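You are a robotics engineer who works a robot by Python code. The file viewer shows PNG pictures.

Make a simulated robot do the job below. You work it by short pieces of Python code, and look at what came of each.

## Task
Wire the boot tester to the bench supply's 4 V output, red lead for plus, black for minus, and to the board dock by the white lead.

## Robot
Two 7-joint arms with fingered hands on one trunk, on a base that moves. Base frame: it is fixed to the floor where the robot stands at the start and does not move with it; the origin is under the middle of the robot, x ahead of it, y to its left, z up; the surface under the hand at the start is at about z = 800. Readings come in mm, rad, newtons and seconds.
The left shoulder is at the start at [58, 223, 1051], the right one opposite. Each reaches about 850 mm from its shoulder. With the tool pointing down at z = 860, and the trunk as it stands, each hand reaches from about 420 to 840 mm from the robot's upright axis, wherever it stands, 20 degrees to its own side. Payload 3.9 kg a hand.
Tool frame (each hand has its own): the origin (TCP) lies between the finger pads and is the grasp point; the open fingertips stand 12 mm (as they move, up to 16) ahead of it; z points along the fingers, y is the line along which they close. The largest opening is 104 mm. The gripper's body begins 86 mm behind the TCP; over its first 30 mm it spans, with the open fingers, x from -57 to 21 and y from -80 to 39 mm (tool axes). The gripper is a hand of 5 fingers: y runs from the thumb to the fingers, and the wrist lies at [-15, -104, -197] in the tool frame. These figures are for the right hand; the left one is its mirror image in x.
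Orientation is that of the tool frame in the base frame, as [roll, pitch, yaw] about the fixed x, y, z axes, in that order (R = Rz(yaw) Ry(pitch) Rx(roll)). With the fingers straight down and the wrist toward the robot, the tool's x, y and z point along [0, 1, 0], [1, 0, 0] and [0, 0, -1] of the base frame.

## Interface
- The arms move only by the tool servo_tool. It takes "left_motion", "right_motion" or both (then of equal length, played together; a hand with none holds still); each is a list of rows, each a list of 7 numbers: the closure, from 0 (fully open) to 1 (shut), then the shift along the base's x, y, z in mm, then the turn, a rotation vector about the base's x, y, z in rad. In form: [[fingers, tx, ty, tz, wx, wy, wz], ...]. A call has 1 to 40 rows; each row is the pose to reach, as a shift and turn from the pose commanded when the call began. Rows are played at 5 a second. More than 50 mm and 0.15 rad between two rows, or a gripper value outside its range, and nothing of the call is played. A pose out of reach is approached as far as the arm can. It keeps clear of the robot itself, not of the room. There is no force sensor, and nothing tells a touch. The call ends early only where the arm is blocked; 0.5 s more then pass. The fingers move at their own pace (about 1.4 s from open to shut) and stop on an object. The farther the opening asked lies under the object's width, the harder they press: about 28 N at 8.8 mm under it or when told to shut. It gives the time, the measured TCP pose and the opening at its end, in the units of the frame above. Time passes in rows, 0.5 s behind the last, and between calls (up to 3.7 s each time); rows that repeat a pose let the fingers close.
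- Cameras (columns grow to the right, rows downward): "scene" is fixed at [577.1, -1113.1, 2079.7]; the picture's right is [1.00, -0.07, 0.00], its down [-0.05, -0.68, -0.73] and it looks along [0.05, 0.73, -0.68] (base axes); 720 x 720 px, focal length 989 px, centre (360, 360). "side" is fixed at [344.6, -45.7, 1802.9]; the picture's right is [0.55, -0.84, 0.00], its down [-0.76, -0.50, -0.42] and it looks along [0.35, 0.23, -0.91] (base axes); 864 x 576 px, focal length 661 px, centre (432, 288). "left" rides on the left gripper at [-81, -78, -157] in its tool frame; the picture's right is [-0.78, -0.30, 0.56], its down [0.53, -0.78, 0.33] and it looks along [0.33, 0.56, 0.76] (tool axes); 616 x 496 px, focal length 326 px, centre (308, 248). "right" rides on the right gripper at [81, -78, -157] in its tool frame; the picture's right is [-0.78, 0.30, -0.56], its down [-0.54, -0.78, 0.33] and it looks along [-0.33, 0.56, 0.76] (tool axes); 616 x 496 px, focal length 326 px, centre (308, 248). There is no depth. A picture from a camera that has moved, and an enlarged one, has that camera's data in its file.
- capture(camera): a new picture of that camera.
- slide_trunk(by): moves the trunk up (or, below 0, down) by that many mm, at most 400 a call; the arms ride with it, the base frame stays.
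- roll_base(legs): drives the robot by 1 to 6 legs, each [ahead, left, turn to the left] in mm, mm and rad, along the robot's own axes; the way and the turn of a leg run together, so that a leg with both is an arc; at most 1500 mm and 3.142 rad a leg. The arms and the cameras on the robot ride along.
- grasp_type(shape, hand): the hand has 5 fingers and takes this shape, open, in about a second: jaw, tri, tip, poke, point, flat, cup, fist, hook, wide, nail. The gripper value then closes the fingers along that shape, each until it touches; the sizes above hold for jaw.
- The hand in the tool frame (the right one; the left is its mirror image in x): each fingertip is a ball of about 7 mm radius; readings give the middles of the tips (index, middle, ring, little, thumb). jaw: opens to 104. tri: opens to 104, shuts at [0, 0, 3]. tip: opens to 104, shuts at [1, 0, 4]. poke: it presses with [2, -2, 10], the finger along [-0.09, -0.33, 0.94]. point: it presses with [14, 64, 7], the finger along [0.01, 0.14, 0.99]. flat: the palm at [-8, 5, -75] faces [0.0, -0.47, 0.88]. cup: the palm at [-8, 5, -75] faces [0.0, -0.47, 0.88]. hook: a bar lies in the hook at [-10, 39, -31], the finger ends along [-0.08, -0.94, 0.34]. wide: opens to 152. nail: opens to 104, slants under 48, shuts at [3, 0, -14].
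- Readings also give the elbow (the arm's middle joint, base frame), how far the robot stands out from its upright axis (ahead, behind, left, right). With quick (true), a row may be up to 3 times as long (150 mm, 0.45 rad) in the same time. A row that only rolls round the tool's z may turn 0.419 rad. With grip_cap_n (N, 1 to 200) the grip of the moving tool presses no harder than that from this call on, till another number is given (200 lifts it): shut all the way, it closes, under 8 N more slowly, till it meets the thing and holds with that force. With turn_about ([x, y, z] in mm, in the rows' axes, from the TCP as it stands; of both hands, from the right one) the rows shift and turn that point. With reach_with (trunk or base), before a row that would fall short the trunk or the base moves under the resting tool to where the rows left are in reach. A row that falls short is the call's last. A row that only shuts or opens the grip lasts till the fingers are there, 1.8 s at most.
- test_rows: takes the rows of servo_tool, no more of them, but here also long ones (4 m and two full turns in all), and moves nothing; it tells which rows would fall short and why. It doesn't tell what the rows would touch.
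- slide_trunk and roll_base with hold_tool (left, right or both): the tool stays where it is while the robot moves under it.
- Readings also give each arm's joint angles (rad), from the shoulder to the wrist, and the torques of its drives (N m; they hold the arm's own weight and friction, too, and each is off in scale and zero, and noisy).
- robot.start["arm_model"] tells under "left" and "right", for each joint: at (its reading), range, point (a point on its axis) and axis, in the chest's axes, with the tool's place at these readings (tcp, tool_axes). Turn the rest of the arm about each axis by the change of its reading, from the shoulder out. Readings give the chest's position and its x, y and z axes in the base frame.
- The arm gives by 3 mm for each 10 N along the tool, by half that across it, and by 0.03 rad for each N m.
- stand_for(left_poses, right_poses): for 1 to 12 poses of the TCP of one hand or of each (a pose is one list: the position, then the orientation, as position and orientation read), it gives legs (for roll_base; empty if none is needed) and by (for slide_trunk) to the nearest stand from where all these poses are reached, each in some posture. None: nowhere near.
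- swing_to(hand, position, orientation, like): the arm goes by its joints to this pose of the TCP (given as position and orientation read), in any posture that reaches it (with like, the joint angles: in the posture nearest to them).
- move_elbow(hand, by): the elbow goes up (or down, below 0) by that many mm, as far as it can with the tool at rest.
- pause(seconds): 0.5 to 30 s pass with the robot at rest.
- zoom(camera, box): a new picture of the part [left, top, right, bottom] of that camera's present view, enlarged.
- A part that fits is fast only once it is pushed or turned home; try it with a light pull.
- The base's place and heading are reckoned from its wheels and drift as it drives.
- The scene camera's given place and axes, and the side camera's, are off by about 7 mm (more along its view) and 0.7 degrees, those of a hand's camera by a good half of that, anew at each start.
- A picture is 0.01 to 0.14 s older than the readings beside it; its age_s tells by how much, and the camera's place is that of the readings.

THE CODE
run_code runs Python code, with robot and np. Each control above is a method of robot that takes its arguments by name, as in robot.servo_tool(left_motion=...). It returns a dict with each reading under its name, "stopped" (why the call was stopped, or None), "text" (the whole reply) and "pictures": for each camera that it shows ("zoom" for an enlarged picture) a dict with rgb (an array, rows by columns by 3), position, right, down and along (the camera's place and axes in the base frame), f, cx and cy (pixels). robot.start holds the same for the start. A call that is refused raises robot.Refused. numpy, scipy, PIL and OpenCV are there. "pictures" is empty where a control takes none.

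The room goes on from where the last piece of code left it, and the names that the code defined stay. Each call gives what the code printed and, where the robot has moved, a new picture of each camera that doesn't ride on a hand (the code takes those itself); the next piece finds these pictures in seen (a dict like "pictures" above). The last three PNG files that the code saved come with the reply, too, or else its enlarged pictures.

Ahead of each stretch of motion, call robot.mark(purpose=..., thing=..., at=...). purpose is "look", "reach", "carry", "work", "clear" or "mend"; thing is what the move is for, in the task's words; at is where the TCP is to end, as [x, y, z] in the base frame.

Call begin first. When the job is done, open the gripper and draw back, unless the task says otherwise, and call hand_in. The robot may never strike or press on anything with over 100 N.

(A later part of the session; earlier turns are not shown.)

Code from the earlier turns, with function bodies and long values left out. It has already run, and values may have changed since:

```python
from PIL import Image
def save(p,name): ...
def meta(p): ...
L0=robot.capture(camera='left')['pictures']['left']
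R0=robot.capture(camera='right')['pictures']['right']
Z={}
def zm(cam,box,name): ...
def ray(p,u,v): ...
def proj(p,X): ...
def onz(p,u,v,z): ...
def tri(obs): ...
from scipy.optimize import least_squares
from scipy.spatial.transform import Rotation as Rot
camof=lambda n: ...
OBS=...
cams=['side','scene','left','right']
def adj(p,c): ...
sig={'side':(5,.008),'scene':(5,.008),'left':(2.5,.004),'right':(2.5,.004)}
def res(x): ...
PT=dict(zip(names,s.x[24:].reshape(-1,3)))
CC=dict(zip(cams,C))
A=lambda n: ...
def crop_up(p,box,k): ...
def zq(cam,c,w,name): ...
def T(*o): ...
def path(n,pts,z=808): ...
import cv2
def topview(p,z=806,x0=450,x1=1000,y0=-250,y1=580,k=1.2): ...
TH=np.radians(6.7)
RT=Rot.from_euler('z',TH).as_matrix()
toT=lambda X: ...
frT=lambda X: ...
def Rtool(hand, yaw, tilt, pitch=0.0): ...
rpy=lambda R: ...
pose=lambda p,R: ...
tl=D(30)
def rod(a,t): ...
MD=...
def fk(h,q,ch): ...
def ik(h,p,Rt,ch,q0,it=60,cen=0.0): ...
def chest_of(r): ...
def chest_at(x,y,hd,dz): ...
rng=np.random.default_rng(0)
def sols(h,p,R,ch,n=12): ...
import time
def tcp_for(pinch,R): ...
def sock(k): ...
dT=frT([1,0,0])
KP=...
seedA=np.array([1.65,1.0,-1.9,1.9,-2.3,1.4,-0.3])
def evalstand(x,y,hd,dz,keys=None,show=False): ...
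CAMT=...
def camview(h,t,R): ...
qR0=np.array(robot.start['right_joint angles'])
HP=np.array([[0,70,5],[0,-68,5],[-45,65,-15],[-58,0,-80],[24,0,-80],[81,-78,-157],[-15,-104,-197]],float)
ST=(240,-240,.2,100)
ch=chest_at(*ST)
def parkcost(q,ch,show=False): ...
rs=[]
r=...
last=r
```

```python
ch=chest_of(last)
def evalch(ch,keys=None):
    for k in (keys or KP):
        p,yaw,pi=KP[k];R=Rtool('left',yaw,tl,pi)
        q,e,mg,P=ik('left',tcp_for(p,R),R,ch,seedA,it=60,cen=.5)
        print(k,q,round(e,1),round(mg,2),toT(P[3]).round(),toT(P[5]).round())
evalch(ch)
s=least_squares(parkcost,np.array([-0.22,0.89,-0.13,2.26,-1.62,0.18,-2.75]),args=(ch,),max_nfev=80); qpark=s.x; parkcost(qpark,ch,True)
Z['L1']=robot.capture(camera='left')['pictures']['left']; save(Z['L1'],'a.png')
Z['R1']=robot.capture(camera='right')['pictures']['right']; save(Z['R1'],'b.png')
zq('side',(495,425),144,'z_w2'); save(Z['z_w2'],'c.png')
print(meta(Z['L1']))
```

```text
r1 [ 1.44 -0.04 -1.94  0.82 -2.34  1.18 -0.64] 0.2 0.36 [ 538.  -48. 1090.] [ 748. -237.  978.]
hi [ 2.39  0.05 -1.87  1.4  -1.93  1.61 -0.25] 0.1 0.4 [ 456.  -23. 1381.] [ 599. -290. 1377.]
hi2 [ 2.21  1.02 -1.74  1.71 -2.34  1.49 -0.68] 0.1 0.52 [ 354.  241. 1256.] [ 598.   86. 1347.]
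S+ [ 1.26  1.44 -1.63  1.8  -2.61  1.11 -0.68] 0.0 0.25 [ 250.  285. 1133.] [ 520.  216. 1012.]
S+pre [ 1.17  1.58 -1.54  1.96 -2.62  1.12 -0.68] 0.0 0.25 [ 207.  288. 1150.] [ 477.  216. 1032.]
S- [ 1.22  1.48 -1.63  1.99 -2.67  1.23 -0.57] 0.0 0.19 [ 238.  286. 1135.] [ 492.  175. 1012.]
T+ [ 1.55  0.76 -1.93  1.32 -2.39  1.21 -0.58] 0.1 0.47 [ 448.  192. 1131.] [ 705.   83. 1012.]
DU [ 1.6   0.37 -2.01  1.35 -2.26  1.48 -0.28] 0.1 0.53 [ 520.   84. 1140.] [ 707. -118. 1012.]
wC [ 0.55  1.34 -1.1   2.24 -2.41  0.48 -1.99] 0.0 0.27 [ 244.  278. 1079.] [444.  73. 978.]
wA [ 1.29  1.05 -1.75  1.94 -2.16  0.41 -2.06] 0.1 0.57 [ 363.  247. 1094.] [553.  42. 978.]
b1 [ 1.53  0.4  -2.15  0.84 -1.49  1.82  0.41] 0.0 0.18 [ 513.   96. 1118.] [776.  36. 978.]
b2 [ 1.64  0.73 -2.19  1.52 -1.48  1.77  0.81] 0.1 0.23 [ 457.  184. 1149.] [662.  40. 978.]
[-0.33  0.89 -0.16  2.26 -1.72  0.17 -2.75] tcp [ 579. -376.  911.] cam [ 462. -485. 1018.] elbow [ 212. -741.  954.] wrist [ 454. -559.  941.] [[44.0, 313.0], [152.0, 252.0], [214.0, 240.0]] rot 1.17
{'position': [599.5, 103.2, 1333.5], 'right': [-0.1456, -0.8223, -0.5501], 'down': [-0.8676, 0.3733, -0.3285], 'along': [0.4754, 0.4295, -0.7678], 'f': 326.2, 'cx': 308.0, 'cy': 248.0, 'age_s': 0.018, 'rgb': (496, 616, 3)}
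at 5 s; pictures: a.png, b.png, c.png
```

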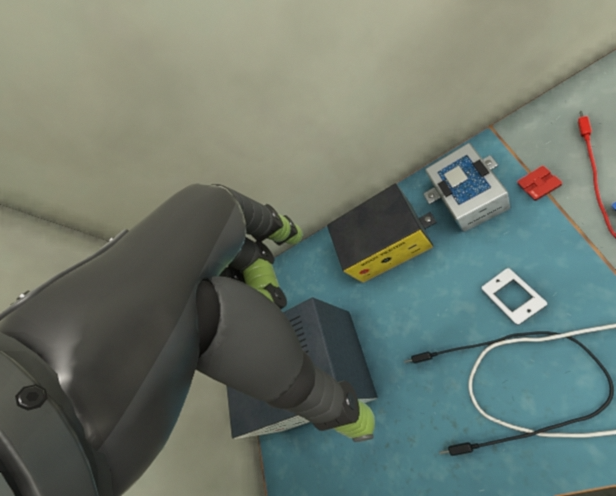

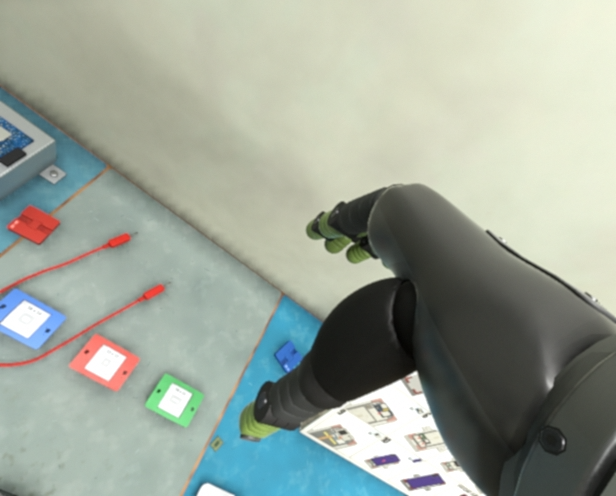

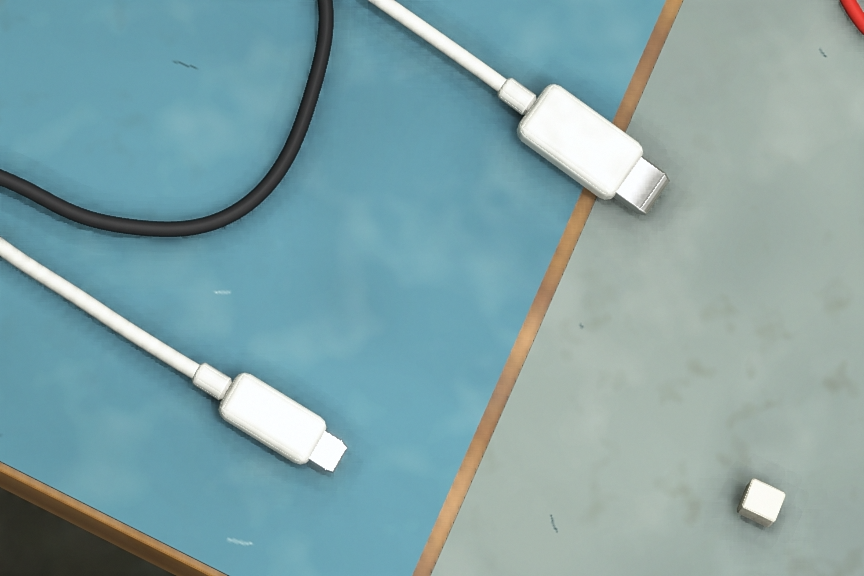

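```python
from scipy import ndimage as ndi
ASP={'side':576/864,'scene':1,'left':496/616,'right':496/616}; WH={'side':(864,576),'scene':(720,720),'left':(616,496),'right':(616,496)}
def zoomat(cam,c,k):
    W,H=WH[cam]; w,h=W/k,H/k
    x=float(np.clip(c[0]-w/2,0,W-w)); y=float(np.clip(c[1]-h/2,0,H-h))
    return robot.zoom(camera=cam,box=[x,y,x+w,y+h])['pictures']['zoom']
def projN(p,X):
    d=X-np.array(p['position']); z=d@np.array(p['along'])
    return np.stack([p['cx']+p['f']*(d@np.array(p['right']))/z,p['cy']+p['f']*(d@np.array(p['down']))/z],-1)
def rect(p,X,e1,e2,half,res):
    g=np.arange(-half,half+1e-6,res); G=X+g[None,:,None]*e1+g[:,None,None]*e2
    U=projN(p,G)-.5; im=np.asarray(p['rgb']).astype(np.float32)
    return cv2.remap(im,U[...,0].astype(np.float32),U[...,1].astype(np.float32),cv2.INTER_LINEAR,borderMode=cv2.BORDER_REPLICATE)
eu,ev,ez=frT([1,0,0]),frT([0,1,0]),np.array([0,0,1.])
LM={}
for k,n,hf in[('T+','z_t',11),('T-','z_t',11),('TU','z_t',11),('DU','z_t',8),('S+','z_s',11),('S-','z_s',11),('12-','z_s',11)]:
    u,v=[o[1:] for o in OBS[k] if o[0]==n][0]; LM[k]=dict(X=PT[k].copy(),e=(-ev,-ez),n=-eu,half=hf,ref=n,uv=(u,v),table=False)
def addH(name,n,u,v,z,hf,table):
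    LM[name]=dict(X=onz(A(n),u,v,z),e=(-ev,-eu),n=ez,half=hf,ref=n,uv=(u,v),table=table)
addH('pcb','z_t',690,310,857,12,False); addH('Fh','z_c',567,86,812,6,False); addH('Fh2','z_c',547,184,812,6,False)
addH('blue','z_r',279,372,808,10,False)
tiles=[(365,337),(450,280),(460,400),(560,340),(590,270),(680,290),(560,440),(690,360),(400,260),(330,380)]
cand=[]
for i,c in enumerate(tiles):
    n='z_m%d'%i; Z[n]=zoomat('side',c,6); im=np.asarray(Z[n]['rgb']).astype(np.float32); g=im.mean(2)
    med=np.stack([cv2.medianBlur(im[...,j].astype(np.uint8),11) for j in range(3)],-1).astype(np.float32)
    hp=cv2.GaussianBlur(g-med.mean(2),(0,0),1); e=cv2.GaussianBlur(hp**2,(0,0),5)
    m=med.mean(2); rngm=ndi.maximum_filter(m,81)-ndi.minimum_filter(m,81)
    mat=(med[...,1]>med[...,0]+3)&(med[...,1]>105)
    ok=(e==ndi.maximum_filter(e,41))&(e>9)&(rngm<45)&mat
    for v,u in zip(*np.nonzero(ok)):
        if 45<u<819 and 45<v<531:
            X=onz(A(n),u+.5,v+.5,805); t=toT(X)
            if 515<t[0]<970 and all(np.linalg.norm(X-c_[0])>15 for c_ in cand): cand.append((X,n,u+.5,v+.5,e[v,u]))
for i,(X,n,u,v,e) in enumerate(cand): addH('m%d'%i,n,u,v,805,7,True)
print(len(cand))
def patch_ref(k,res):
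    l=LM[k];p=A(l['ref']);o,d=ray(p,*l['uv']);X=o+d*((l['X']-o)@l['n'])/(d@l['n']); return rect(p,X,*l['e'],l['half'],res)
tilesim=[cv2.resize(patch_ref(k,.25),(64,64)) for k in LM]
while len(tilesim)%12: tilesim.append(np.zeros((64,64,3),np.float32))
Image.fromarray(np.vstack([np.hstack(tilesim[i:i+12]) for i in range(0,len(tilesim),12)]).astype(np.uint8)).save('a.png')
def match(k,p,search=10,res=.25):
    l=LM[k]; f=lambda im:(lambda g:cv2.GaussianBlur(g,(0,0),1.3)-cv2.GaussianBlur(g,(0,0),10))(im[...,1]*.7+im[...,2]*.3)
    a=f(patch_ref(k,res)); b=f(rect(p,l['X'],*l['e'],l['half']+search,res))
    s=cv2.matchTemplate(b,a,cv2.TM_CCOEFF_NORMED); j,i=np.unravel_index(s.argmax(),s.shape)
    if not(0<i<s.shape[1]-1 and 0<j<s.shape[0]-1): return None,0,None
    sub=lambda a,b,c:.5*(a-c)/(a-2*b+c)
    dx=(i+sub(*s[j,i-1:i+2]))*res-search; dy=(j+sub(*s[j-1:j+2,i]))*res-search
    return proj(p,l['X']+dx*l['e'][0]+dy*l['e'][1]),float(s.max()),(round(dx,1),round(dy,1))
for k in LM:
    p=adj(Z['L1'],CC['left']); c=proj(p,LM[k]['X'])
    if 8<c[0]<608 and 8<c[1]<488:
        zp=zoomat('left',c,5); uv,sc,d=match(k,adj(zp,CC['left']),14); print(k,toT(LM[k]['X']).round(),round(sc,2),d)
```

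```text
43
T+ [836. 187. 846.] 0.95 (np.float64(8.1), np.float64(-10.9))
T- [836. 145. 846.] 0.95 (np.float64(7.0), np.float64(-10.4))
TU [836.  99. 846.] 0.97 (np.float64(5.9), np.float64(-9.9))
DU [836. -14. 846.] 0.99 (np.float64(3.8), np.float64(-8.2))
S+ [651. 321. 846.] 0.21 (np.float64(7.2), np.float64(-4.0))
S- [651. 279. 846.] 0 None
12- [652. 381. 846.] 0 None
pcb [869. -12. 857.] 0.94 (np.float64(5.2), np.float64(-4.2))
Fh [744.  18. 812.] 0.96 (np.float64(4.1), np.float64(-4.4))
Fh2 [691.   5. 812.] 0.95 (np.float64(3.8), np.float64(-4.2))
m0 [658. 215. 805.] 0.96 (np.float64(3.5), np.float64(-5.5))
m1 [615. 275. 805.] 0.39 (np.float64(-8.7), np.float64(-8.5))
m2 [699.  95. 805.] 0.9 (np.float64(3.7), np.float64(-4.8))
m3 [615. 195. 805.] 0.97 (np.float64(3.3), np.float64(-5.3))
m4 [610. 177. 805.] 0.92 (np.float64(3.1), np.float64(-5.4))
m5 [622.  74. 805.] 0.98 (np.float64(3.2), np.float64(-4.7))
m6 [601.  76. 805.] 0.96 (np.float64(3.0), np.float64(-4.6))
m7 [760. 150. 805.] 0.95 (np.float64(4.3), np.float64(-5.2))
m8 [816.  23. 805.] 0.74 (np.float64(4.6), np.float64(-4.4))
m9 [787.  21. 805.] 0.93 (np.float64(4.3), np.float64(-4.4))
m10 [734. 114. 805.] 0.97 (np.float64(4.0), np.float64(-4.9))
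m11 [671. -32. 805.] 0.92 (np.float64(3.7), np.float64(-4.0))
m12 [635.  33. 805.] 0.97 (np.float64(3.3), np.float64(-4.6))
m13 [611.   6. 805.] 0.96 (np.float64(3.1), np.float64(-4.3))
m15 [772. -86. 805.] 0.97 (np.float64(4.3), np.float64(-3.8))
m16 [700. -32. 805.] 0.88 (np.float64(3.8), np.float64(-4.2))
m17 [ 954. -197.  805.] 0.95 (np.float64(5.2), np.float64(-3.0))
m18 [ 933. -165.  805.] 0.97 (np.float64(5.1), np.float64(-3.1))
m19 [ 910. -130.  805.] 0.97 (np.float64(5.0), np.float64(-3.4))
m20 [ 962. -256.  805.] 0.91 (np.float64(5.2), np.float64(-2.5))
m40 [739. 235. 805.] 0.82 (np.float64(4.1), np.float64(-5.6))
m41 [732. 204. 805.] 0.83 (np.float64(3.9), np.float64(-5.4))
at 5 s; pictures: a.png
```

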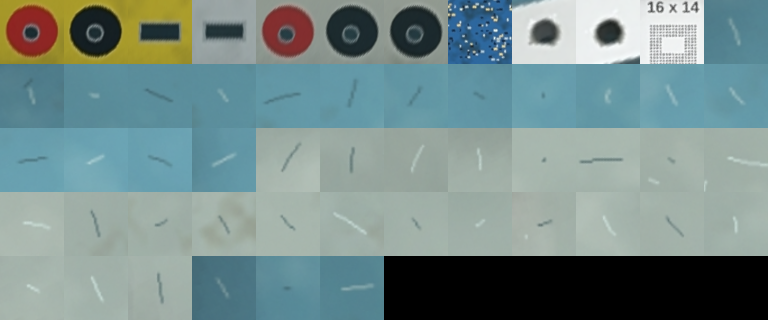

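```python
from scipy.sparse import lil_matrix
def Rc(p): return Rot.from_matrix(np.c_[p['right'],p['down'],p['along']]).as_matrix()
VIEWS={}   # name -> dict(cam,epoch,pos,R,obs{lm:(x,y,sigma_rad)})
PAR=dict(cam={c:np.zeros(6) for c in cams},drift=np.zeros(6),view={},zt=805.)
DC=np.array([700,100,806.])
def campose(v,cp,dr,vp):
    R=v['R'];t=v['pos']
    t=t+R@(cp[:3]+vp[:3]); R=R@Rot.from_rotvec(cp[3:]+vp[3:]).as_matrix()
    if v['epoch']==0:
        Rd=Rot.from_rotvec(dr[3:]).as_matrix(); t=DC+Rd@(t-DC)+dr[:3]; R=Rd@R
    return t,R
def newview(name,cam,p,epoch=1):
    VIEWS[name]=dict(cam=cam,epoch=epoch,pos=np.array(p['position'],float),R=Rc(p),obs={}); PAR['view'][name]=np.zeros(6)
def cal(p,name):
    v=VIEWS[name]; t,R=campose(v,PAR['cam'][v['cam']],PAR['drift'],PAR['view'][name]); q=dict(p)
    q.update(position=t,right=R[:,0],down=R[:,1],along=R[:,2]); return q
def addobs(name,k,p,uv,px=.5): VIEWS[name]['obs'][k]=((uv[0]-p['cx'])/p['f'],(uv[1]-p['cy'])/p['f'],px/max(p['f'],1500))
newview('side','side',Z['zs0'],0);newview('scene','scene',Z['s0'],0);newview('L0','left',L0,0);newview('R0','right',R0,0)
VN={'z':'side','s':'scene','l':'L0','L':'L0','r':'R0','R':'R0'}
for c,n in zip(cams,['side','scene','L0','R0']):
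    R=VIEWS[n]['R']; PAR['cam'][c]=np.r_[R.T@CC[c][:3],R.T@CC[c][3:]]
A=lambda n:cal(Z[n],VN[n[0]])
for k,l in LM.items(): addobs('side',k,Z[l['ref']],l['uv'])
def inside(p,k,m=12):
    W,H=p['rgb'].shape[1],p['rgb'].shape[0]; d=LM[k]['X']-np.array(p['position'])
    if d@np.array(p['along'])<40 or -d@LM[k]['n']/np.linalg.norm(d)<.09: return False
    c=proj(p,LM[k]['X']); return m<c[0]<W-m and m<c[1]<H-m
for n in['l_t','l_s','l_b','r_t','r_w','s_t','s_s','s_c','s_r']:
    for k in LM:
        if inside(A(n),k,25):
            uv,sc,d=match(k,A(n),4)
            if sc>.75: addobs(VN[n[0]],k,Z[n],uv,.6)
def observe(name,cam,p,search=6,thr=.78,verbose=False):
    n=0
    for k in LM:
        q=cal(p,name)
        if k not in VIEWS[name]['obs'] and inside(q,k,6):
            dist=np.linalg.norm(LM[k]['X']-q['position']); kk=float(np.clip(dist/60,2.5,6))
            zp=zoomat(cam,proj(q,LM[k]['X']),kk); uv,sc,d=match(k,cal(zp,name),search)
            if verbose: print(k,round(sc,2),d)
            if sc>thr: addobs(name,k,zp,uv,.6); n+=1
    return n
def BA(verbose=True):
    vn=list(VIEWS); ln=list(LM); nv=len(vn); o_v=31; o_l=o_v+6*nv
    x0=np.r_[np.concatenate([PAR['cam'][c] for c in cams]),PAR['drift'],PAR['zt'],np.concatenate([PAR['view'][n] for n in vn]),np.concatenate([LM[k]['X'] for k in ln])]
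    OB=[(np.array([ln.index(k) for k in VIEWS[n]['obs']],int),np.array(list(VIEWS[n]['obs'].values())).reshape(-1,3)) for n in vn]
    tb=np.array([i for i,k in enumerate(ln) if LM[k]['table']]); XL0=x0[o_l:].copy()
    sc=np.concatenate([[sig[c][0]]*3+[sig[c][1]]*3 for c in cams]+[[10,10,.7,.001,.001,.02]])
    sv=np.concatenate([[.35]*3+[.0015]*3 if VIEWS[n]['cam'] in('left','right') else [.01]*3+[1e-5]*3 for n in vn])
    def f(x):
        X=x[o_l:].reshape(-1,3); r=[x[:30]/sc,x[o_v:o_l]/sv,(X[tb,2]-x[30])/.15,(x[o_l:]-XL0)/100]
        for i,n in enumerate(vn):
            ci=cams.index(VIEWS[n]['cam']); t,R=campose(VIEWS[n],x[6*ci:6*ci+6],x[24:30],x[o_v+6*i:o_v+6*i+6])
            idx,o=OB[i]; d=(X[idx]-t)@R; e=((d[:,:2]/d[:,2:]-o[:,:2])/o[:,2:]).ravel(); r.append(e/(1+(e/2.5)**2)**.35)
        return np.concatenate(r)
    xs=np.r_[sc,1,sv,np.ones(len(XL0))]; x=x0.copy()
    for it in range(12):
        r=f(x); J=np.empty((len(r),len(x)))
        for j in range(len(x)):
            y=x.copy(); y[j]+=xs[j]*1e-4; J[:,j]=(f(y)-r)/1e-4
        H=J.T@J; dx=np.linalg.solve(H+1e-6*np.eye(len(x)),-J.T@r)*xs; a=1.
        while a>.01 and (f(x+a*dx)**2).sum()>(r**2).sum(): a/=2
        x=x+a*dx
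        if np.abs(a*dx/xs).max()<.02: break
    sd=np.sqrt(np.diag(np.linalg.inv(H)))*xs
    for i,c in enumerate(cams): PAR['cam'][c]=x[6*i:6*i+6]
    PAR['drift']=x[24:30];PAR['zt']=x[30]
    for i,n in enumerate(vn): PAR['view'][n]=x[o_v+6*i:o_v+6*i+6]
    for i,k in enumerate(ln): LM[k]['X']=x[o_l+3*i:o_l+3*i+3]
    if verbose:
        U=np.array([1,1,1,57.3,57.3,57.3])
        for i,c in enumerate(cams): print(c,PAR['cam'][c]*U,'sd',sd[6*i:6*i+3])
        print('drift',PAR['drift']*U,'table z',round(x[30],2),'+-',round(sd[30],2),'iters',it)
        for i,n in list(enumerate(vn))[-6:]:
            t,R=campose(VIEWS[n],PAR['cam'][VIEWS[n]['cam']],PAR['drift'],PAR['view'][n]); idx,o=OB[i]; d=(x[o_l:].reshape(-1,3)[idx]-t)@R; e=np.linalg.norm((d[:,:2]/d[:,2:]-o[:,:2])/o[:,2:],axis=1)
            print(n,len(e),'med',np.median(e).round(2) if len(e) else 0,'out',(e>4).sum(),PAR['view'][n]*U)
        for k in('S+','S-','T+','T-','TU','DU'): print(k,LM[k]['X'],end='; ')
        print()
t0=time.time()
print(observe('scene','scene',seen['scene'],5))
newview('L1','left',Z['L1']);newview('R1','right',Z['R1'])
print(observe('L1','left',Z['L1'],14),observe('R1','right',Z['R1'],14),time.time()-t0)
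PAR['drift'][:2]=[4,-4]
BA();print(time.time()-t0)
```

```text
11
28 19 38.94451832771301
side [-1.4   3.54  5.96 -0.12  0.52  0.06] sd [1.89 2.01 2.06]
scene [ 2.66 -3.28  0.02 -0.09 -0.09 -0.18] sd [3.08 2.42 4.18]
left [-2.53  1.4   0.41  0.19  0.03  0.29] sd [1.73 1.84 1.71]
right [ 2.86  1.91  0.63  0.1  -0.03 -0.26] sd [1.67 1.68 1.65]
drift [ 3.68 -3.01 -0.07 -0.01  0.01 -0.38] table z 803.85 +- 2.55 iters 11
side 54 med 0.15 out 0 [-0.  0.  0. -0.  0.  0.]
scene 51 med 0.18 out 0 [ 0. -0.  0. -0. -0. -0.]
L0 14 med 0.11 out 0 [ 0.06 -0.08  0.01  0.02  0.03  0.02]
R0 8 med 0.14 out 0 [-0.06 -0.   -0.06  0.   -0.04 -0.01]
L1 28 med 0.18 out 0 [-0.11  0.11  0.    0.01 -0.02  0.02]
R1 19 med 0.23 out 0 [ 0.12  0.04  0.08  0.01  0.04 -0.03]
S+ [615.02 391.71 845.63]; S- [619.65 350.29 845.36]; T+ [813.73 279.23 845.4 ]; T- [818.4  237.6  845.54]; TU [823.35 191.3  845.7 ]; DU [835.98  79.66 845.52]; 
40.26824641227722
at 5 s; pictures: 137_zoom.png, 138_zoom.png, 139_zoom.png
```

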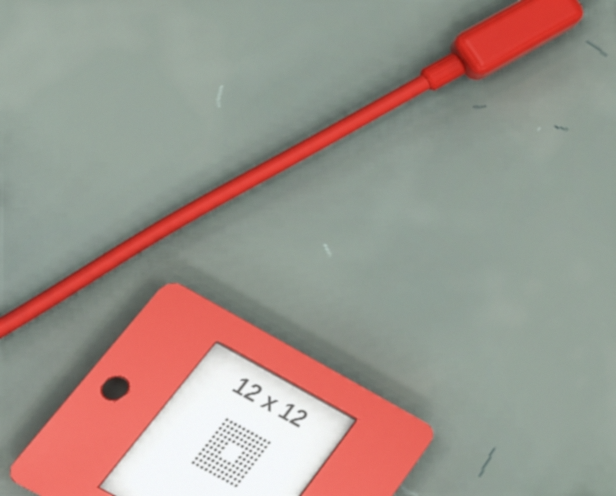

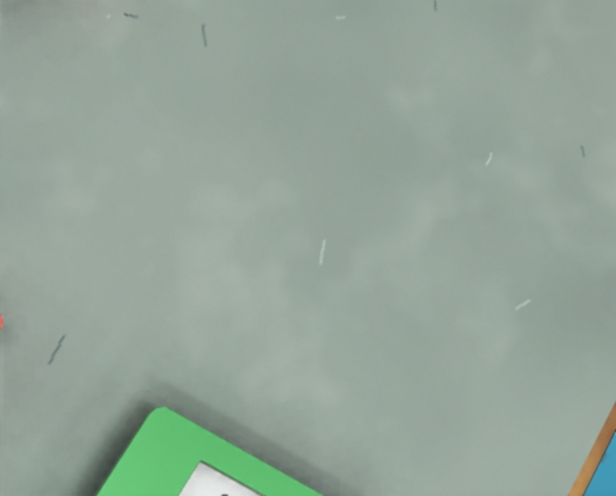

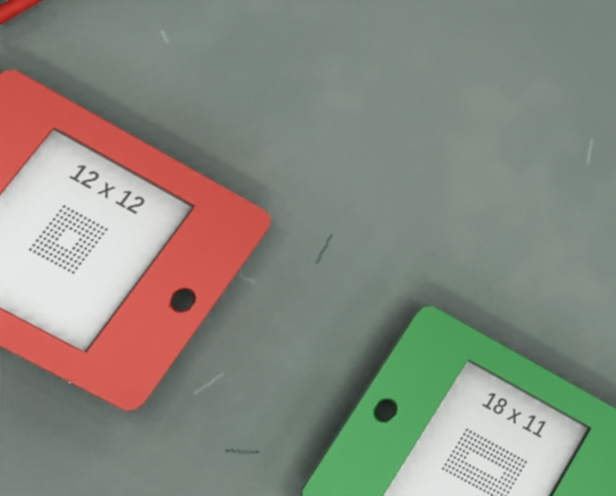

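```python
def upd_table():
    global TH,RT,eu,ev,dT
    d=(LM['T+']['X']-LM['DU']['X'])+(LM['12-']['X']-LM['S-']['X']); TH=np.arctan2(d[1],d[0])-np.pi/2; RT=Rot.from_euler('z',TH).as_matrix(); eu,ev=RT[:,0].copy(),RT[:,1].copy(); dT=eu
upd_table(); print(np.degrees(TH))
def plug(a,b,z=None):
    tip,e1=T(*a); end,e2=T(*b); d=tip-end; return tip,end,np.arctan2(d[1],d[0]),e1+e2
r1=plug([('z_r',476,47),('s_r',495,243)],[('z_r',389,122),('s_r',304,210)]); print(r1)
HPL=HP*[-1,1,1]
def preview(h,qa,qb,ch,n=10):
    for s in np.linspace(0,1,n+1):
        t,R,P,_=fk(h,qa+(qb-qa)*s,ch); pts=np.array([toT(t+R@x) for x in (HP if h=='right' else HPL)])
        print(round(s,1),'tcp',toT(t).round(),'hand min',pts.min(0).round(),'max',pts.max(0).round(),'elbow',toT(P[3]).round())
preview('right',np.array(last['right_joint angles']),qpark,ch)
yaw=r1[2]; d1=np.array([np.cos(yaw),np.sin(yaw),0]); g1=r1[0]-d1*31; g1[2]=PAR['zt']+7.5
Rg=Rtool('left',yaw,tl); pre=tcp_for(g1+[0,0,110]-d1*35,Rg)
qpre,e,mg,P=ik('left',pre,Rg,ch,seedA,cen=.5); print(g1,qpre,e,mg)
preview('left',np.array(last['left_joint angles']),qpre,ch)
```

```text
6.331174190067568
(array([943.25, -94.33, 809.89]), array([893.21, -79.28, 810.51]), np.float64(-0.29210979062502074), [0.1, 0.1, 0.3, 0.3])
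0.0 tcp [ 796. -335. 1174.] hand min [ 693. -393. 1169.] max [ 866. -261. 1371.] elbow [ 551. -594. 1243.]
0.1 tcp [ 787. -303. 1105.] hand min [ 706. -371. 1096.] max [ 862. -267. 1301.] elbow [ 558. -606. 1180.]
0.2 tcp [ 769. -280. 1048.] hand min [ 696. -388. 1040.] max [ 847. -253. 1234.] elbow [ 551. -619. 1118.]
0.3 tcp [ 746. -265. 1005.] hand min [ 681. -408.  995.] max [ 824. -233. 1183.] elbow [ 531. -633. 1061.]
0.4 tcp [ 722. -261.  973.] hand min [ 660. -430.  959.] max [ 800. -227. 1143.] elbow [ 499. -649. 1011.]
0.5 tcp [ 698. -266.  949.] hand min [ 635. -454.  932.] max [ 776. -234. 1107.] elbow [ 457. -664.  971.]
0.6 tcp [ 675. -279.  931.] hand min [ 609. -478.  914.] max [ 753. -251. 1076.] elbow [ 410. -680.  944.]
0.7 tcp [ 653. -299.  919.] hand min [ 576. -501.  901.] max [ 729. -276. 1051.] elbow [ 359. -696.  928.]
0.8 tcp [ 630. -323.  911.] hand min [ 540. -522.  893.] max [ 705. -307. 1033.] elbow [ 308. -711.  926.]
0.9 tcp [ 606. -348.  908.] hand min [ 500. -541.  888.] max [ 679. -339. 1022.] elbow [ 259. -726.  935.]
1.0 tcp [ 581. -372.  911.] hand min [ 458. -556.  889.] max [ 653. -365. 1018.] elbow [ 217. -740.  954.]
[913.57 -85.4  811.35] [ 1.69  0.12 -1.91  1.22 -2.22  1.37 -0.6 ] 0.08773071170138241 0.5177292809274942
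0.0 tcp [ 675.  122. 1177.] hand min [ 571.   35. 1172.] max [ 745.  180. 1375.] elbow [ 423.  215. 1125.]
0.1 tcp [ 770.  124. 1200.] hand min [ 611.    6. 1174.] max [ 838.  168. 1354.] elbow [ 442.  198. 1127.]
0.2 tcp [ 842.  113. 1248.] hand min [ 645.  -22. 1206.] max [ 901.  136. 1330.] elbow [ 461.  180. 1129.]
0.3 tcp [ 886.   65. 1306.] hand min [ 672.  -46. 1239.] max [ 932.  100. 1384.] elbow [ 477.  160. 1132.]
0.4 tcp [ 901.  -29. 1349.] hand min [ 692.  -83. 1210.] max [ 933.   29. 1413.] elbow [ 492.  140. 1136.]
0.5 tcp [ 892. -154. 1345.] hand min [ 705. -226. 1189.] max [ 910.  -85. 1371.] elbow [ 505.  119. 1141.]
0.6 tcp [ 866. -273. 1277.] hand min [ 714. -341. 1174.] max [ 877. -118. 1318.] elbow [ 516.   97. 1146.]
0.7 tcp [ 840. -344. 1158.] hand min [ 719. -379. 1095.] max [ 852. -151. 1222.] elbow [ 525.   75. 1152.]
0.8 tcp [ 829. -340. 1027.] hand min [ 720. -360.  954.] max [ 847. -186. 1146.] elbow [ 533.   52. 1158.]
0.9 tcp [ 840. -270.  937.] hand min [ 721. -322.  885.] max [ 867. -207. 1123.] elbow [ 538.   30. 1164.]
1.0 tcp [ 864. -171.  924.] hand min [ 720. -239.  915.] max [ 893.  -93. 1101.] elbow [ 542.    8. 1170.]
at 5 s; pictures: none, as the robot has not moved
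```

```python
t,R,_,_=fk('right',qpark,ch)
robot.mark(purpose='clear',thing='idle right hand, out of the way of the leads',at=[float(v) for v in t])
r=robot.swing_to(hand='right',position=[float(v) for v in t],orientation=[float(v) for v in rpy(R)],like=[float(v) for v in qpark]); last=r
print(r['stopped'],r['right_position'],r['right_joint angles'],r['right_elbow'],r['chest position'])
ch=chest_of(last)
for e_ in([740,-110,1010],[720,-60,1030],[760,-130,980]):
    qv,e,mg,P=ik('left',frT(e_),Rg,ch,seedA,cen=.5); print(e_,qv,e,mg); preview('left',np.array(last['left_joint angles']),qv,ch,8)
Z['R2']=robot.capture(camera='right')['pictures']['right']; save(Z['R2'],'a.png')
```

```text
None [618.8, -304.7, 910.2] [-0.318, 0.906, -0.182, 2.257, -1.714, 0.147, -2.752] [300.1, -713.9, 959.2] [221.9, -241.5, 1158.7]
[740, -110, 1010] [ 2.01  0.43 -1.99  1.89 -2.07  1.52 -0.39] 0.10341903401768182 0.4870331230279705
0.0 tcp [ 671.  121. 1178.] hand min [ 567.   34. 1173.] max [ 741.  179. 1375.] elbow [ 418.  214. 1126.]
0.1 tcp [ 772.  113. 1245.] hand min [ 588.   -9. 1209.] max [ 836.  151. 1365.] elbow [ 434.  201. 1139.]
0.2 tcp [ 820.   63. 1348.] hand min [ 602.  -49. 1297.] max [ 864.   92. 1427.] elbow [ 448.  188. 1154.]
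0.4 tcp [ 809.  -54. 1428.] hand min [ 609. -110. 1278.] max [ 827.    4. 1494.] elbow [ 461.  174. 1171.]
0.5 tcp [ 757. -206. 1420.] hand min [ 611. -276. 1260.] max [ 765.  -82. 1438.] elbow [ 470.  161. 1188.]
0.6 tcp [ 700. -320. 1308.] hand min [ 609. -371. 1244.] max [ 710. -119. 1360.] elbow [ 478.  146. 1207.]
0.8 tcp [ 677. -334. 1146.] hand min [ 602. -340. 1076.] max [ 710. -145. 1241.] elbow [ 483.  132. 1226.]
0.9 tcp [ 699. -244. 1025.] hand min [ 601. -292.  970.] max [ 724. -159. 1206.] elbow [ 486.  118. 1246.]
1.0 tcp [ 740. -110. 1010.] hand min [ 597. -178. 1000.] max [ 770.  -32. 1186.] elbow [ 486.  104. 1266.]
[720, -60, 1030] [ 2.06  0.61 -1.97  2.01 -2.08  1.54 -0.47] 0.1307309448536957 0.47159522857207614
0.0 tcp [ 671.  121. 1178.] hand min [ 567.   34. 1173.] max [ 741.  179. 1375.] elbow [ 418.  214. 1126.]
0.1 tcp [ 766.  122. 1252.] hand min [ 581.   -4. 1215.] max [ 829.  159. 1368.] elbow [ 429.  206. 1141.]
0.2 tcp [ 806.   79. 1362.] hand min [ 590.  -34. 1303.] max [ 849.  109. 1441.] elbow [ 438.  198. 1158.]
0.4 tcp [ 789.  -32. 1444.] hand min [ 594.  -89. 1287.] max [ 808.   28. 1507.] elbow [ 445.  191. 1175.]
0.5 tcp [ 737. -177. 1435.] hand min [ 594. -247. 1275.] max [ 741.  -56. 1447.] elbow [ 451.  183. 1193.]
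0.6 tcp [ 686. -283. 1324.] hand min [ 592. -334. 1264.] max [ 696.  -85. 1377.] elbow [ 454.  175. 1211.]
0.8 tcp [ 669. -291. 1164.] hand min [ 588. -296. 1092.] max [ 694. -104. 1255.] elbow [ 456.  168. 1230.]
0.9 tcp [ 689. -198. 1047.] hand min [ 583. -245.  991.] max [ 718. -113. 1228.] elbow [ 455.  161. 1249.]
1.0 tcp [ 720.  -60. 1030.] hand min [ 577. -128. 1020.] max [ 750.   18. 1206.] elbow [ 453.  154. 1268.]
[760, -130, 980] [ 1.92  0.35 -1.99  1.78 -2.12  1.5  -0.38] 0.09365970652630895 0.5055669287919045
0.0 tcp [ 671.  121. 1178.] hand min [ 567.   34. 1173.] max [ 741.  179. 1375.] elbow [ 418.  214. 1126.]
0.1 tcp [ 776.  113. 1237.] hand min [ 594.  -10. 1202.] max [ 840.  152. 1361.] elbow [ 436.  199. 1136.]
0.2 tcp [ 830.   64. 1332.] hand min [ 613.  -50. 1282.] max [ 876.   92. 1411.] elbow [ 453.  183. 1148.]
0.4 tcp [ 828.  -53. 1408.] hand min [ 624. -108. 1263.] max [ 848.    5. 1475.] elbow [ 467.  167. 1162.]
0.5 tcp [ 782. -208. 1399.] hand min [ 629. -278. 1240.] max [ 789.  -89. 1420.] elbow [ 479.  150. 1176.]
0.6 tcp [ 726. -327. 1287.] hand min [ 629. -379. 1220.] max [ 735. -129. 1339.] elbow [ 489.  133. 1192.]
0.8 tcp [ 699. -347. 1122.] hand min [ 623. -353. 1053.] max [ 730. -159. 1217.] elbow [ 497.  116. 1208.]
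0.9 tcp [ 718. -261.  997.] hand min [ 621. -308.  942.] max [ 741. -177. 1180.] elbow [ 502.   99. 1225.]
1.0 tcp [ 760. -130.  980.] hand min [ 617. -198.  970.] max [ 790.  -52. 1156.] elbow [ 505.   81. 1243.]
at 10 s; pictures: scene, side, a.png
```

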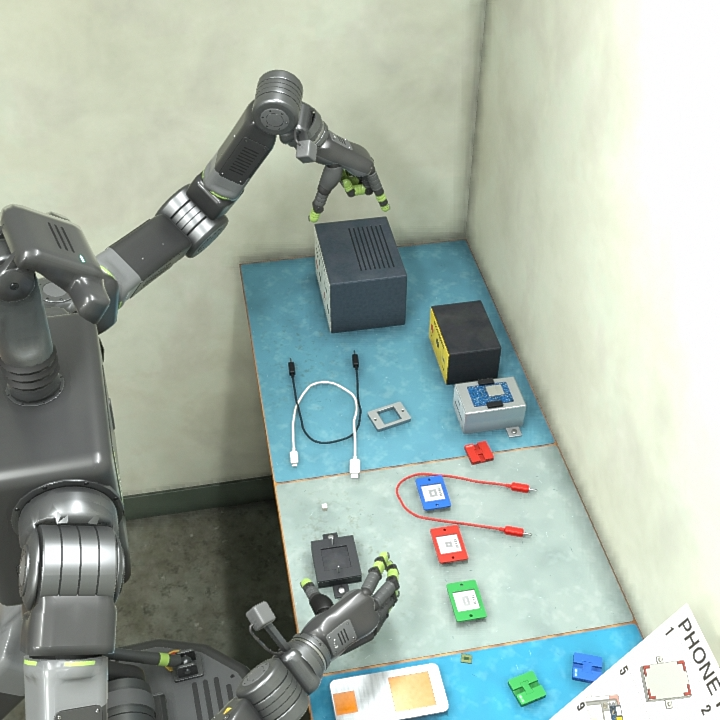

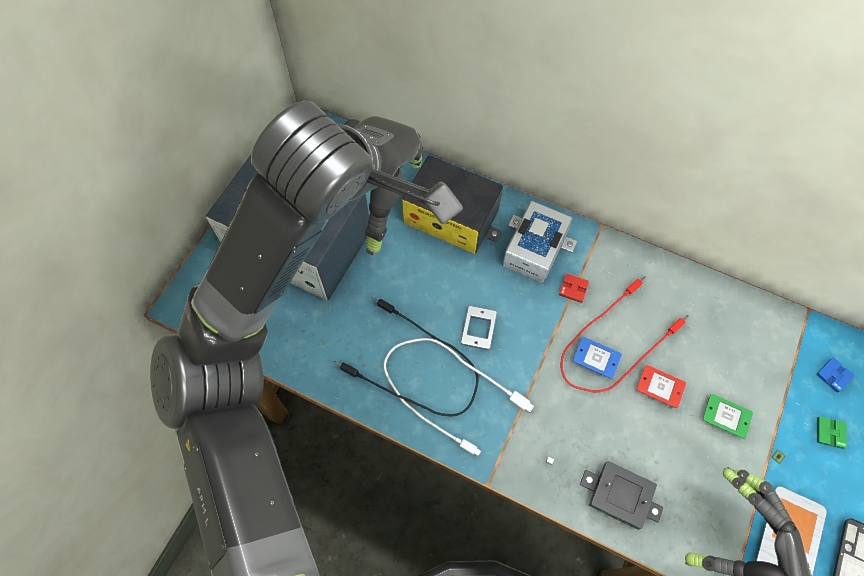

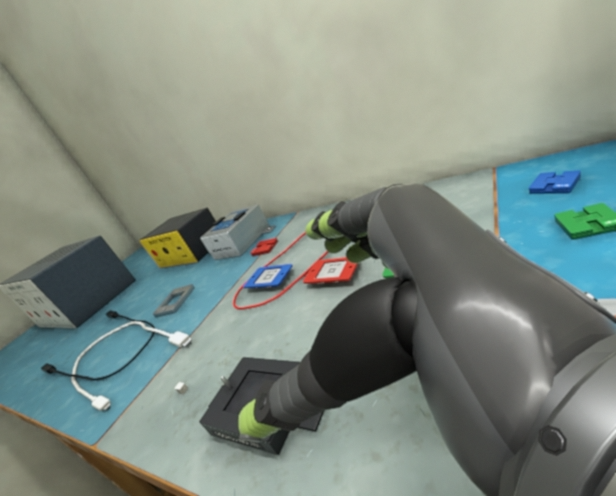

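```python
newview('R2','right',Z['R2']); print(observe('R2','right',Z['R2'],10))
e_=frT([770,-135,990]); qv,e,mg,P=ik('left',e_,Rg,ch,seedA,cen=.5)
robot.mark(purpose='reach',thing='red lead, first plug',at=[float(v) for v in tcp_for(g1,Rg)])
try:
    r=robot.swing_to(hand='left',position=[float(v) for v in e_],orientation=[float(v) for v in rpy(Rg)],like=[float(v) for v in qv]); last=r
    print(r['text'])
    Z['L2']=robot.capture(camera='left')['pictures']['left']
    newview('L2','left',Z['L2']); print(observe('L2','left',Z['L2'],8)); BA()
except robot.Refused as ex: print('refused',ex)
save(robot.capture(camera='left')['pictures']['left'],'a.png')
```

```text
28
t: 16.3
left_position: [779.7, -49.5, 990.3]
left_orientation: [3.14, 0.521, 2.847]
left_opening: 104.1
left_shape: tip
left_fingertips: [[-0.6, 58.3, 1.7], [8.7, -3.3, -47.1], [24.6, -6.8, -55.0], [35.9, -7.8, -61.8], [-0.4, -60.1, 2.0]]
left_joint angles: [1.923, 0.337, -1.97, 1.742, -2.105, 1.504, -0.412]
left_joint torques: [16.13, -0.13, 5.36, -0.67, -0.67, 0.36, -0.08]
left_elbow: [504.2, 132.4, 1244.8]
right_position: [618.7, -305.7, 909.4]
right_orientation: [2.489, -1.095, 2.246]
right_opening: 103.8
right_shape: jaw
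right_fingertips: [[5.9, 58.0, 2.7], [-11.1, 59.4, 3.6], [-28.0, 59.1, -0.2], [-42.3, 57.5, -18.9], [0.7, -58.6, 2.0]]
right_joint angles: [-0.312, 0.915, -0.199, 2.246, -1.667, 0.133, -2.796]
right_joint torques: [4.01, 9.2, 7.47, 5.35, 0.15, -0.94, -0.27]
right_elbow: [302.3, -716.9, 965.2]
trunk travel left (down, up): [-275.0, 116.0]
robot x, y, heading: [240.8, -237.3, 0.194]
stands out: [609.0, 381.0, 381.0, 562.0]
chest position: [223.0, -243.5, 1162.8]
chest axes: [[0.9799, 0.1932, -0.0493], [-0.1934, 0.9811, 0.0011], [0.0486, 0.0085, 0.9988]]
16
side [ 0.71  1.01  3.59 -0.11  0.52  0.04] sd [1.29 1.4  1.42]
scene [ 6.46 -2.45 -7.39 -0.09 -0.09 -0.2 ] sd [2.36 1.82 2.46]
left [-4.21 -0.68  1.57  0.16  0.05  0.28] sd [0.69 0.63 0.79]
right [ 4.74  0.14  2.25  0.17  0.02 -0.28] sd [0.77 0.78 0.97]
drift [ 2.54 -2.   -0.31 -0.01  0.03 -0.36] table z 802.0 +- 0.67 iters 7
L0 14 med 0.13 out 0 [ 0.12 -0.08  0.04  0.02  0.04  0.01]
R0 8 med 0.15 out 0 [-0.14  0.   -0.07 -0.03 -0.07  0.  ]
L1 28 med 0.25 out 0 [-0.05  0.02 -0.11  0.   -0.01  0.  ]
R1 19 med 0.28 out 0 [ 0.16  0.07 -0.05 -0.01  0.01 -0.04]
R2 28 med 0.18 out 0 [ 0.08 -0.07  0.17  0.07  0.06 -0.  ]
L2 16 med 0.22 out 0 [-0.15  0.04  0.1  -0.   -0.02  0.02]
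S+ [617.25 393.79 843.99]; S- [621.93 352.17 843.72]; T+ [816.94 280.87 843.81]; T- [821.7  239.06 843.88]; TU [826.72 192.55 844.04]; DU [839.51  80.38 843.86];
at 16 s; pictures: scene, side, a.png
```

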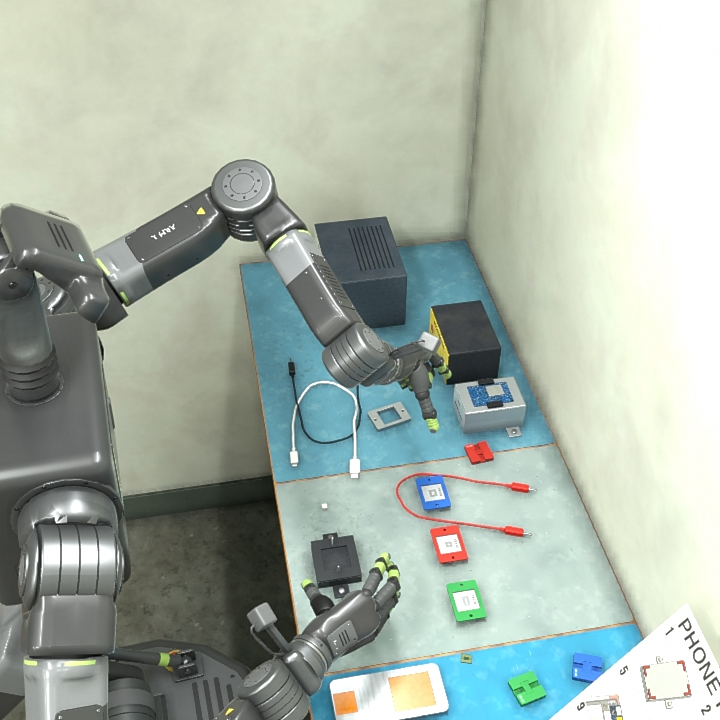

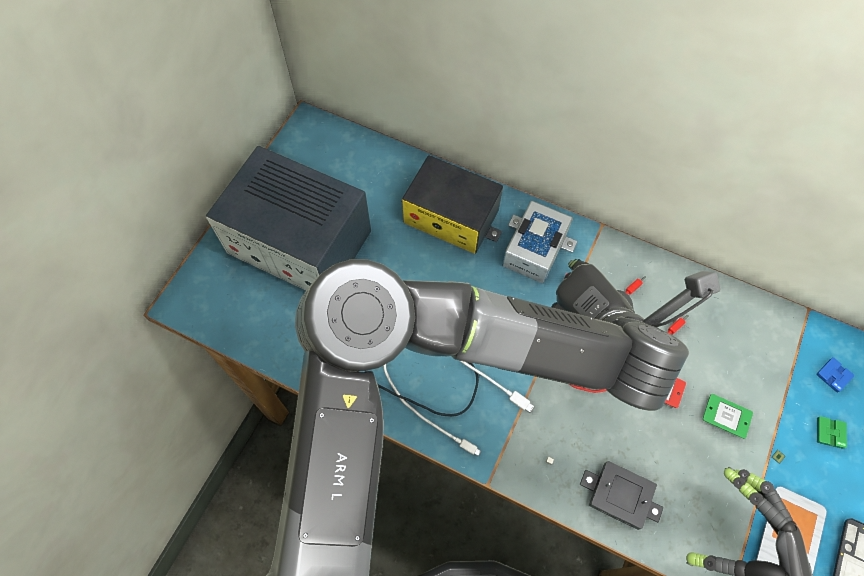

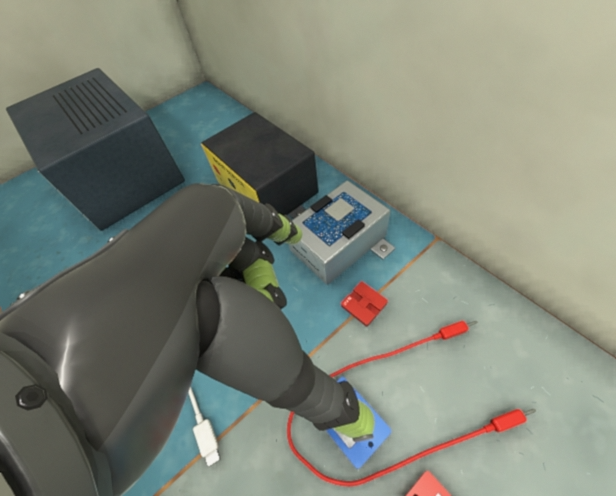

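```python
from scipy.spatial.transform import Slerp
from scipy.interpolate import PchipInterpolator
upd_table()
CMD=dict(p=e_.copy(),R=Rg.copy(),g=0.0)
def meas(r=None,h='left'):
    r=r or last; return np.array(r[h+'_position']),Rot.from_euler('xyz',r[h+'_orientation']).as_matrix()
def make_rows(way,v=28,w=.09,nmin=2,hold=0,ease=True):
    # way: list of (tcp, R, closure); one smooth path through them
    P=np.array([CMD['p']]+[np.array(x[0],float) for x in way]); Rs=[CMD['R']]+[x[1] for x in way]; G=np.array([CMD['g']]+[x[2] for x in way])
    W=np.array([Rot.from_matrix(R@CMD['R'].T).as_rotvec() for R in Rs])
    vs=[(x[3] if len(x)>3 else v) for x in way]
    seg=[max(np.linalg.norm(P[i+1]-P[i])/vs[i],Rot.from_matrix(Rs[i+1]@Rs[i].T).magnitude()/w,.3) for i in range(len(way))]
    s=np.r_[0,np.cumsum(seg)]; f=PchipInterpolator(s,np.c_[G,P-P[0],W])
    ramp=min(1.5,s[-1]/2) if ease else 0
    n=max(nmin,int(np.ceil(s[-1]+ramp))); tt=np.linspace(0,1,401); a=max(ramp/(s[-1]+ramp),1e-6)
    vel=np.clip(np.minimum(tt,1-tt)/a,0,1)+1e-9; cum=np.cumsum(vel); cum=(cum-cum[0])/(cum[-1]-cum[0])
    rows=f(np.interp(np.arange(1,n+1)/n,tt,cum)*s[-1]); rows[:,0]=np.clip(rows[:,0],0,1)
    return [[float(x) for x in r_] for r_ in list(rows)+[rows[-1]]*hold]
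def go(way,test=False,cap=None,**kw):
    global last
    rows=make_rows(way,**kw)
    if test:
        print(len(rows),'rows:',robot.test_rows(left_motion=rows[:40])['text'][:600]); return rows
    extra={} if cap is None else {'grip_cap_n':cap}
    r=robot.servo_tool(left_motion=rows,**extra); last=r
    CMD.update(p=np.array(way[-1][0],float),R=way[-1][1].copy(),g=way[-1][2])
    p,R=meas(r)
    print(len(rows),'rows; t',r['t'],'stopped',r['stopped'],'| pos',p,'err(table)',toT(p-CMD['p']),'rot err deg',np.degrees(Rot.from_matrix(R@CMD['R'].T).as_rotvec()),'open',r['left_opening'])
    print('  q',r['left_joint angles'],'elbow',toT(r['left_elbow']).round(),'tips',r['left_fingertips'][0],r['left_fingertips'][4],'tq',r['left_joint torques'])
    if r['stopped']: print(r['text'][:500])
    return r
NV=[0]
def look(cam,search=4,ba=False,obs=True):
    NV[0]+=1; n='%s%d'%(cam[0].upper()+'v',NV[0]); p=robot.capture(camera=cam)['pictures'][cam]; Z[n]=p; newview(n,cam,p)
    if obs: print(n,'landmarks',observe(n,cam,p,search))
    if ba: BA()
    return n
def zview(vn,X,k,name=None):
    # enlarged, calibrated picture around the 3D point X, from view vn (the camera must not have moved)
    cam=VIEWS[vn]['cam']; base=Z[{'side':'zs0','scene':'s0'}.get(vn,vn)]
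    p=zoomat(cam,proj(cal(base,vn),X),k); p['vn']=vn
    if name: Z[name]=p
    return cal(p,vn)
def draw(p,name,pts=(),lines=(),up=1):
    im=np.ascontiguousarray(np.asarray(p['rgb']).astype(np.uint8))
    if up>1: im=cv2.resize(im,None,fx=up,fy=up,interpolation=cv2.INTER_CUBIC)
    F=lambda X:tuple(int(round(x)) for x in (proj(p,X)*up-.5)*16)
    for a,b,c in lines: cv2.line(im,F(a),F(b),c,1,cv2.LINE_AA,4)
    for X,c in pts: cv2.circle(im,F(X),2*16,c,-1,cv2.LINE_AA,4)
    Image.fromarray(im).save(name)
r1=plug([('z_r',476,47),('s_r',495,243)],[('z_r',389,122),('s_r',304,210)]); print(r1)
yaw=r1[2]; d1=np.array([np.cos(yaw),np.sin(yaw),0]); g1=r1[0]-d1*31; g1[2]=PAR['zt']+7.5; Rg=Rtool('left',yaw,tl)
go([(tcp_for(g1+[0,0,60]-d1*12,Rg),Rg,.6),(tcp_for(g1+[0,0,24],Rg),Rg,.68,18)])
n=look('left',ba=True)
pz=zview(n,g1+[0,0,8],3.5,'pz'); draw(pz,'a.png')
draw(zview('scene',g1+[0,0,20],6,'sz'),'b.png'); draw(cal(Z[n],n),'c.png')
```

```text
(array([947.4 , -94.39, 808.07]), array([897.11, -79.31, 808.7 ]), np.float64(-0.291366474517857), [0.1, 0.1, 0.3, 0.3])
10 rows; t 18.8 stopped None | pos [916.2 -85.1 835.1] err(table) [ 1.18 -0.57 -1.37] rot err deg [ 0.1   0.24 -0.17] open 30.9
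  q [1.47, -0.065, -1.927, 0.794, -2.302, 1.18, -0.688] elbow [ 538.  -52. 1102.] tips [-1.3, 21.8, 3.6] [0.4, -23.6, 3.0] tq [19.16, -1.16, 2.82, -0.04, -0.76, 0.0, -0.1]
Lv1 landmarks 14
side [ 0.27  1.33  2.38 -0.09  0.52  0.01] sd [1.23 1.38 1.17]
scene [ 6.84 -2.92 -9.7  -0.1  -0.11 -0.23] sd [2.32 1.79 1.92]
left [-4.4  -0.21  1.06  0.17  0.02  0.23] sd [0.64 0.56 0.73]
right [ 5.04  0.15  1.84  0.18  0.01 -0.3 ] sd [0.74 0.76 0.93]
drift [ 2.35 -1.92 -0.42 -0.01  0.04 -0.35] table z 801.71 +- 0.63 iters 11
R0 8 med 0.2 out 0 [-0.14  0.01 -0.07 -0.03 -0.07 -0.  ]
L1 28 med 0.24 out 0 [-0.08  0.04 -0.09 -0.01 -0.02  0.02]
R1 19 med 0.34 out 0 [ 0.15  0.03 -0.01  0.01  0.02 -0.04]
R2 28 med 0.17 out 0 [ 0.09 -0.04  0.12  0.05  0.05 -0.  ]
L2 16 med 0.49 out 0 [-0.08 -0.17  0.37  0.04 -0.    0.03]
Lv1 14 med 0.35 out 0 [-0.05  0.18 -0.34 -0.01 -0.01 -0.06]
S+ [616.72 394.41 843.75]; S- [621.43 352.73 843.48]; T+ [816.77 281.49 843.56]; T- [821.56 239.63 843.64]; TU [826.62 193.05 843.8 ]; DU [839.49  80.74 843.62];
at 19 s; pictures: scene, side, a.png, b.png, c.png
```

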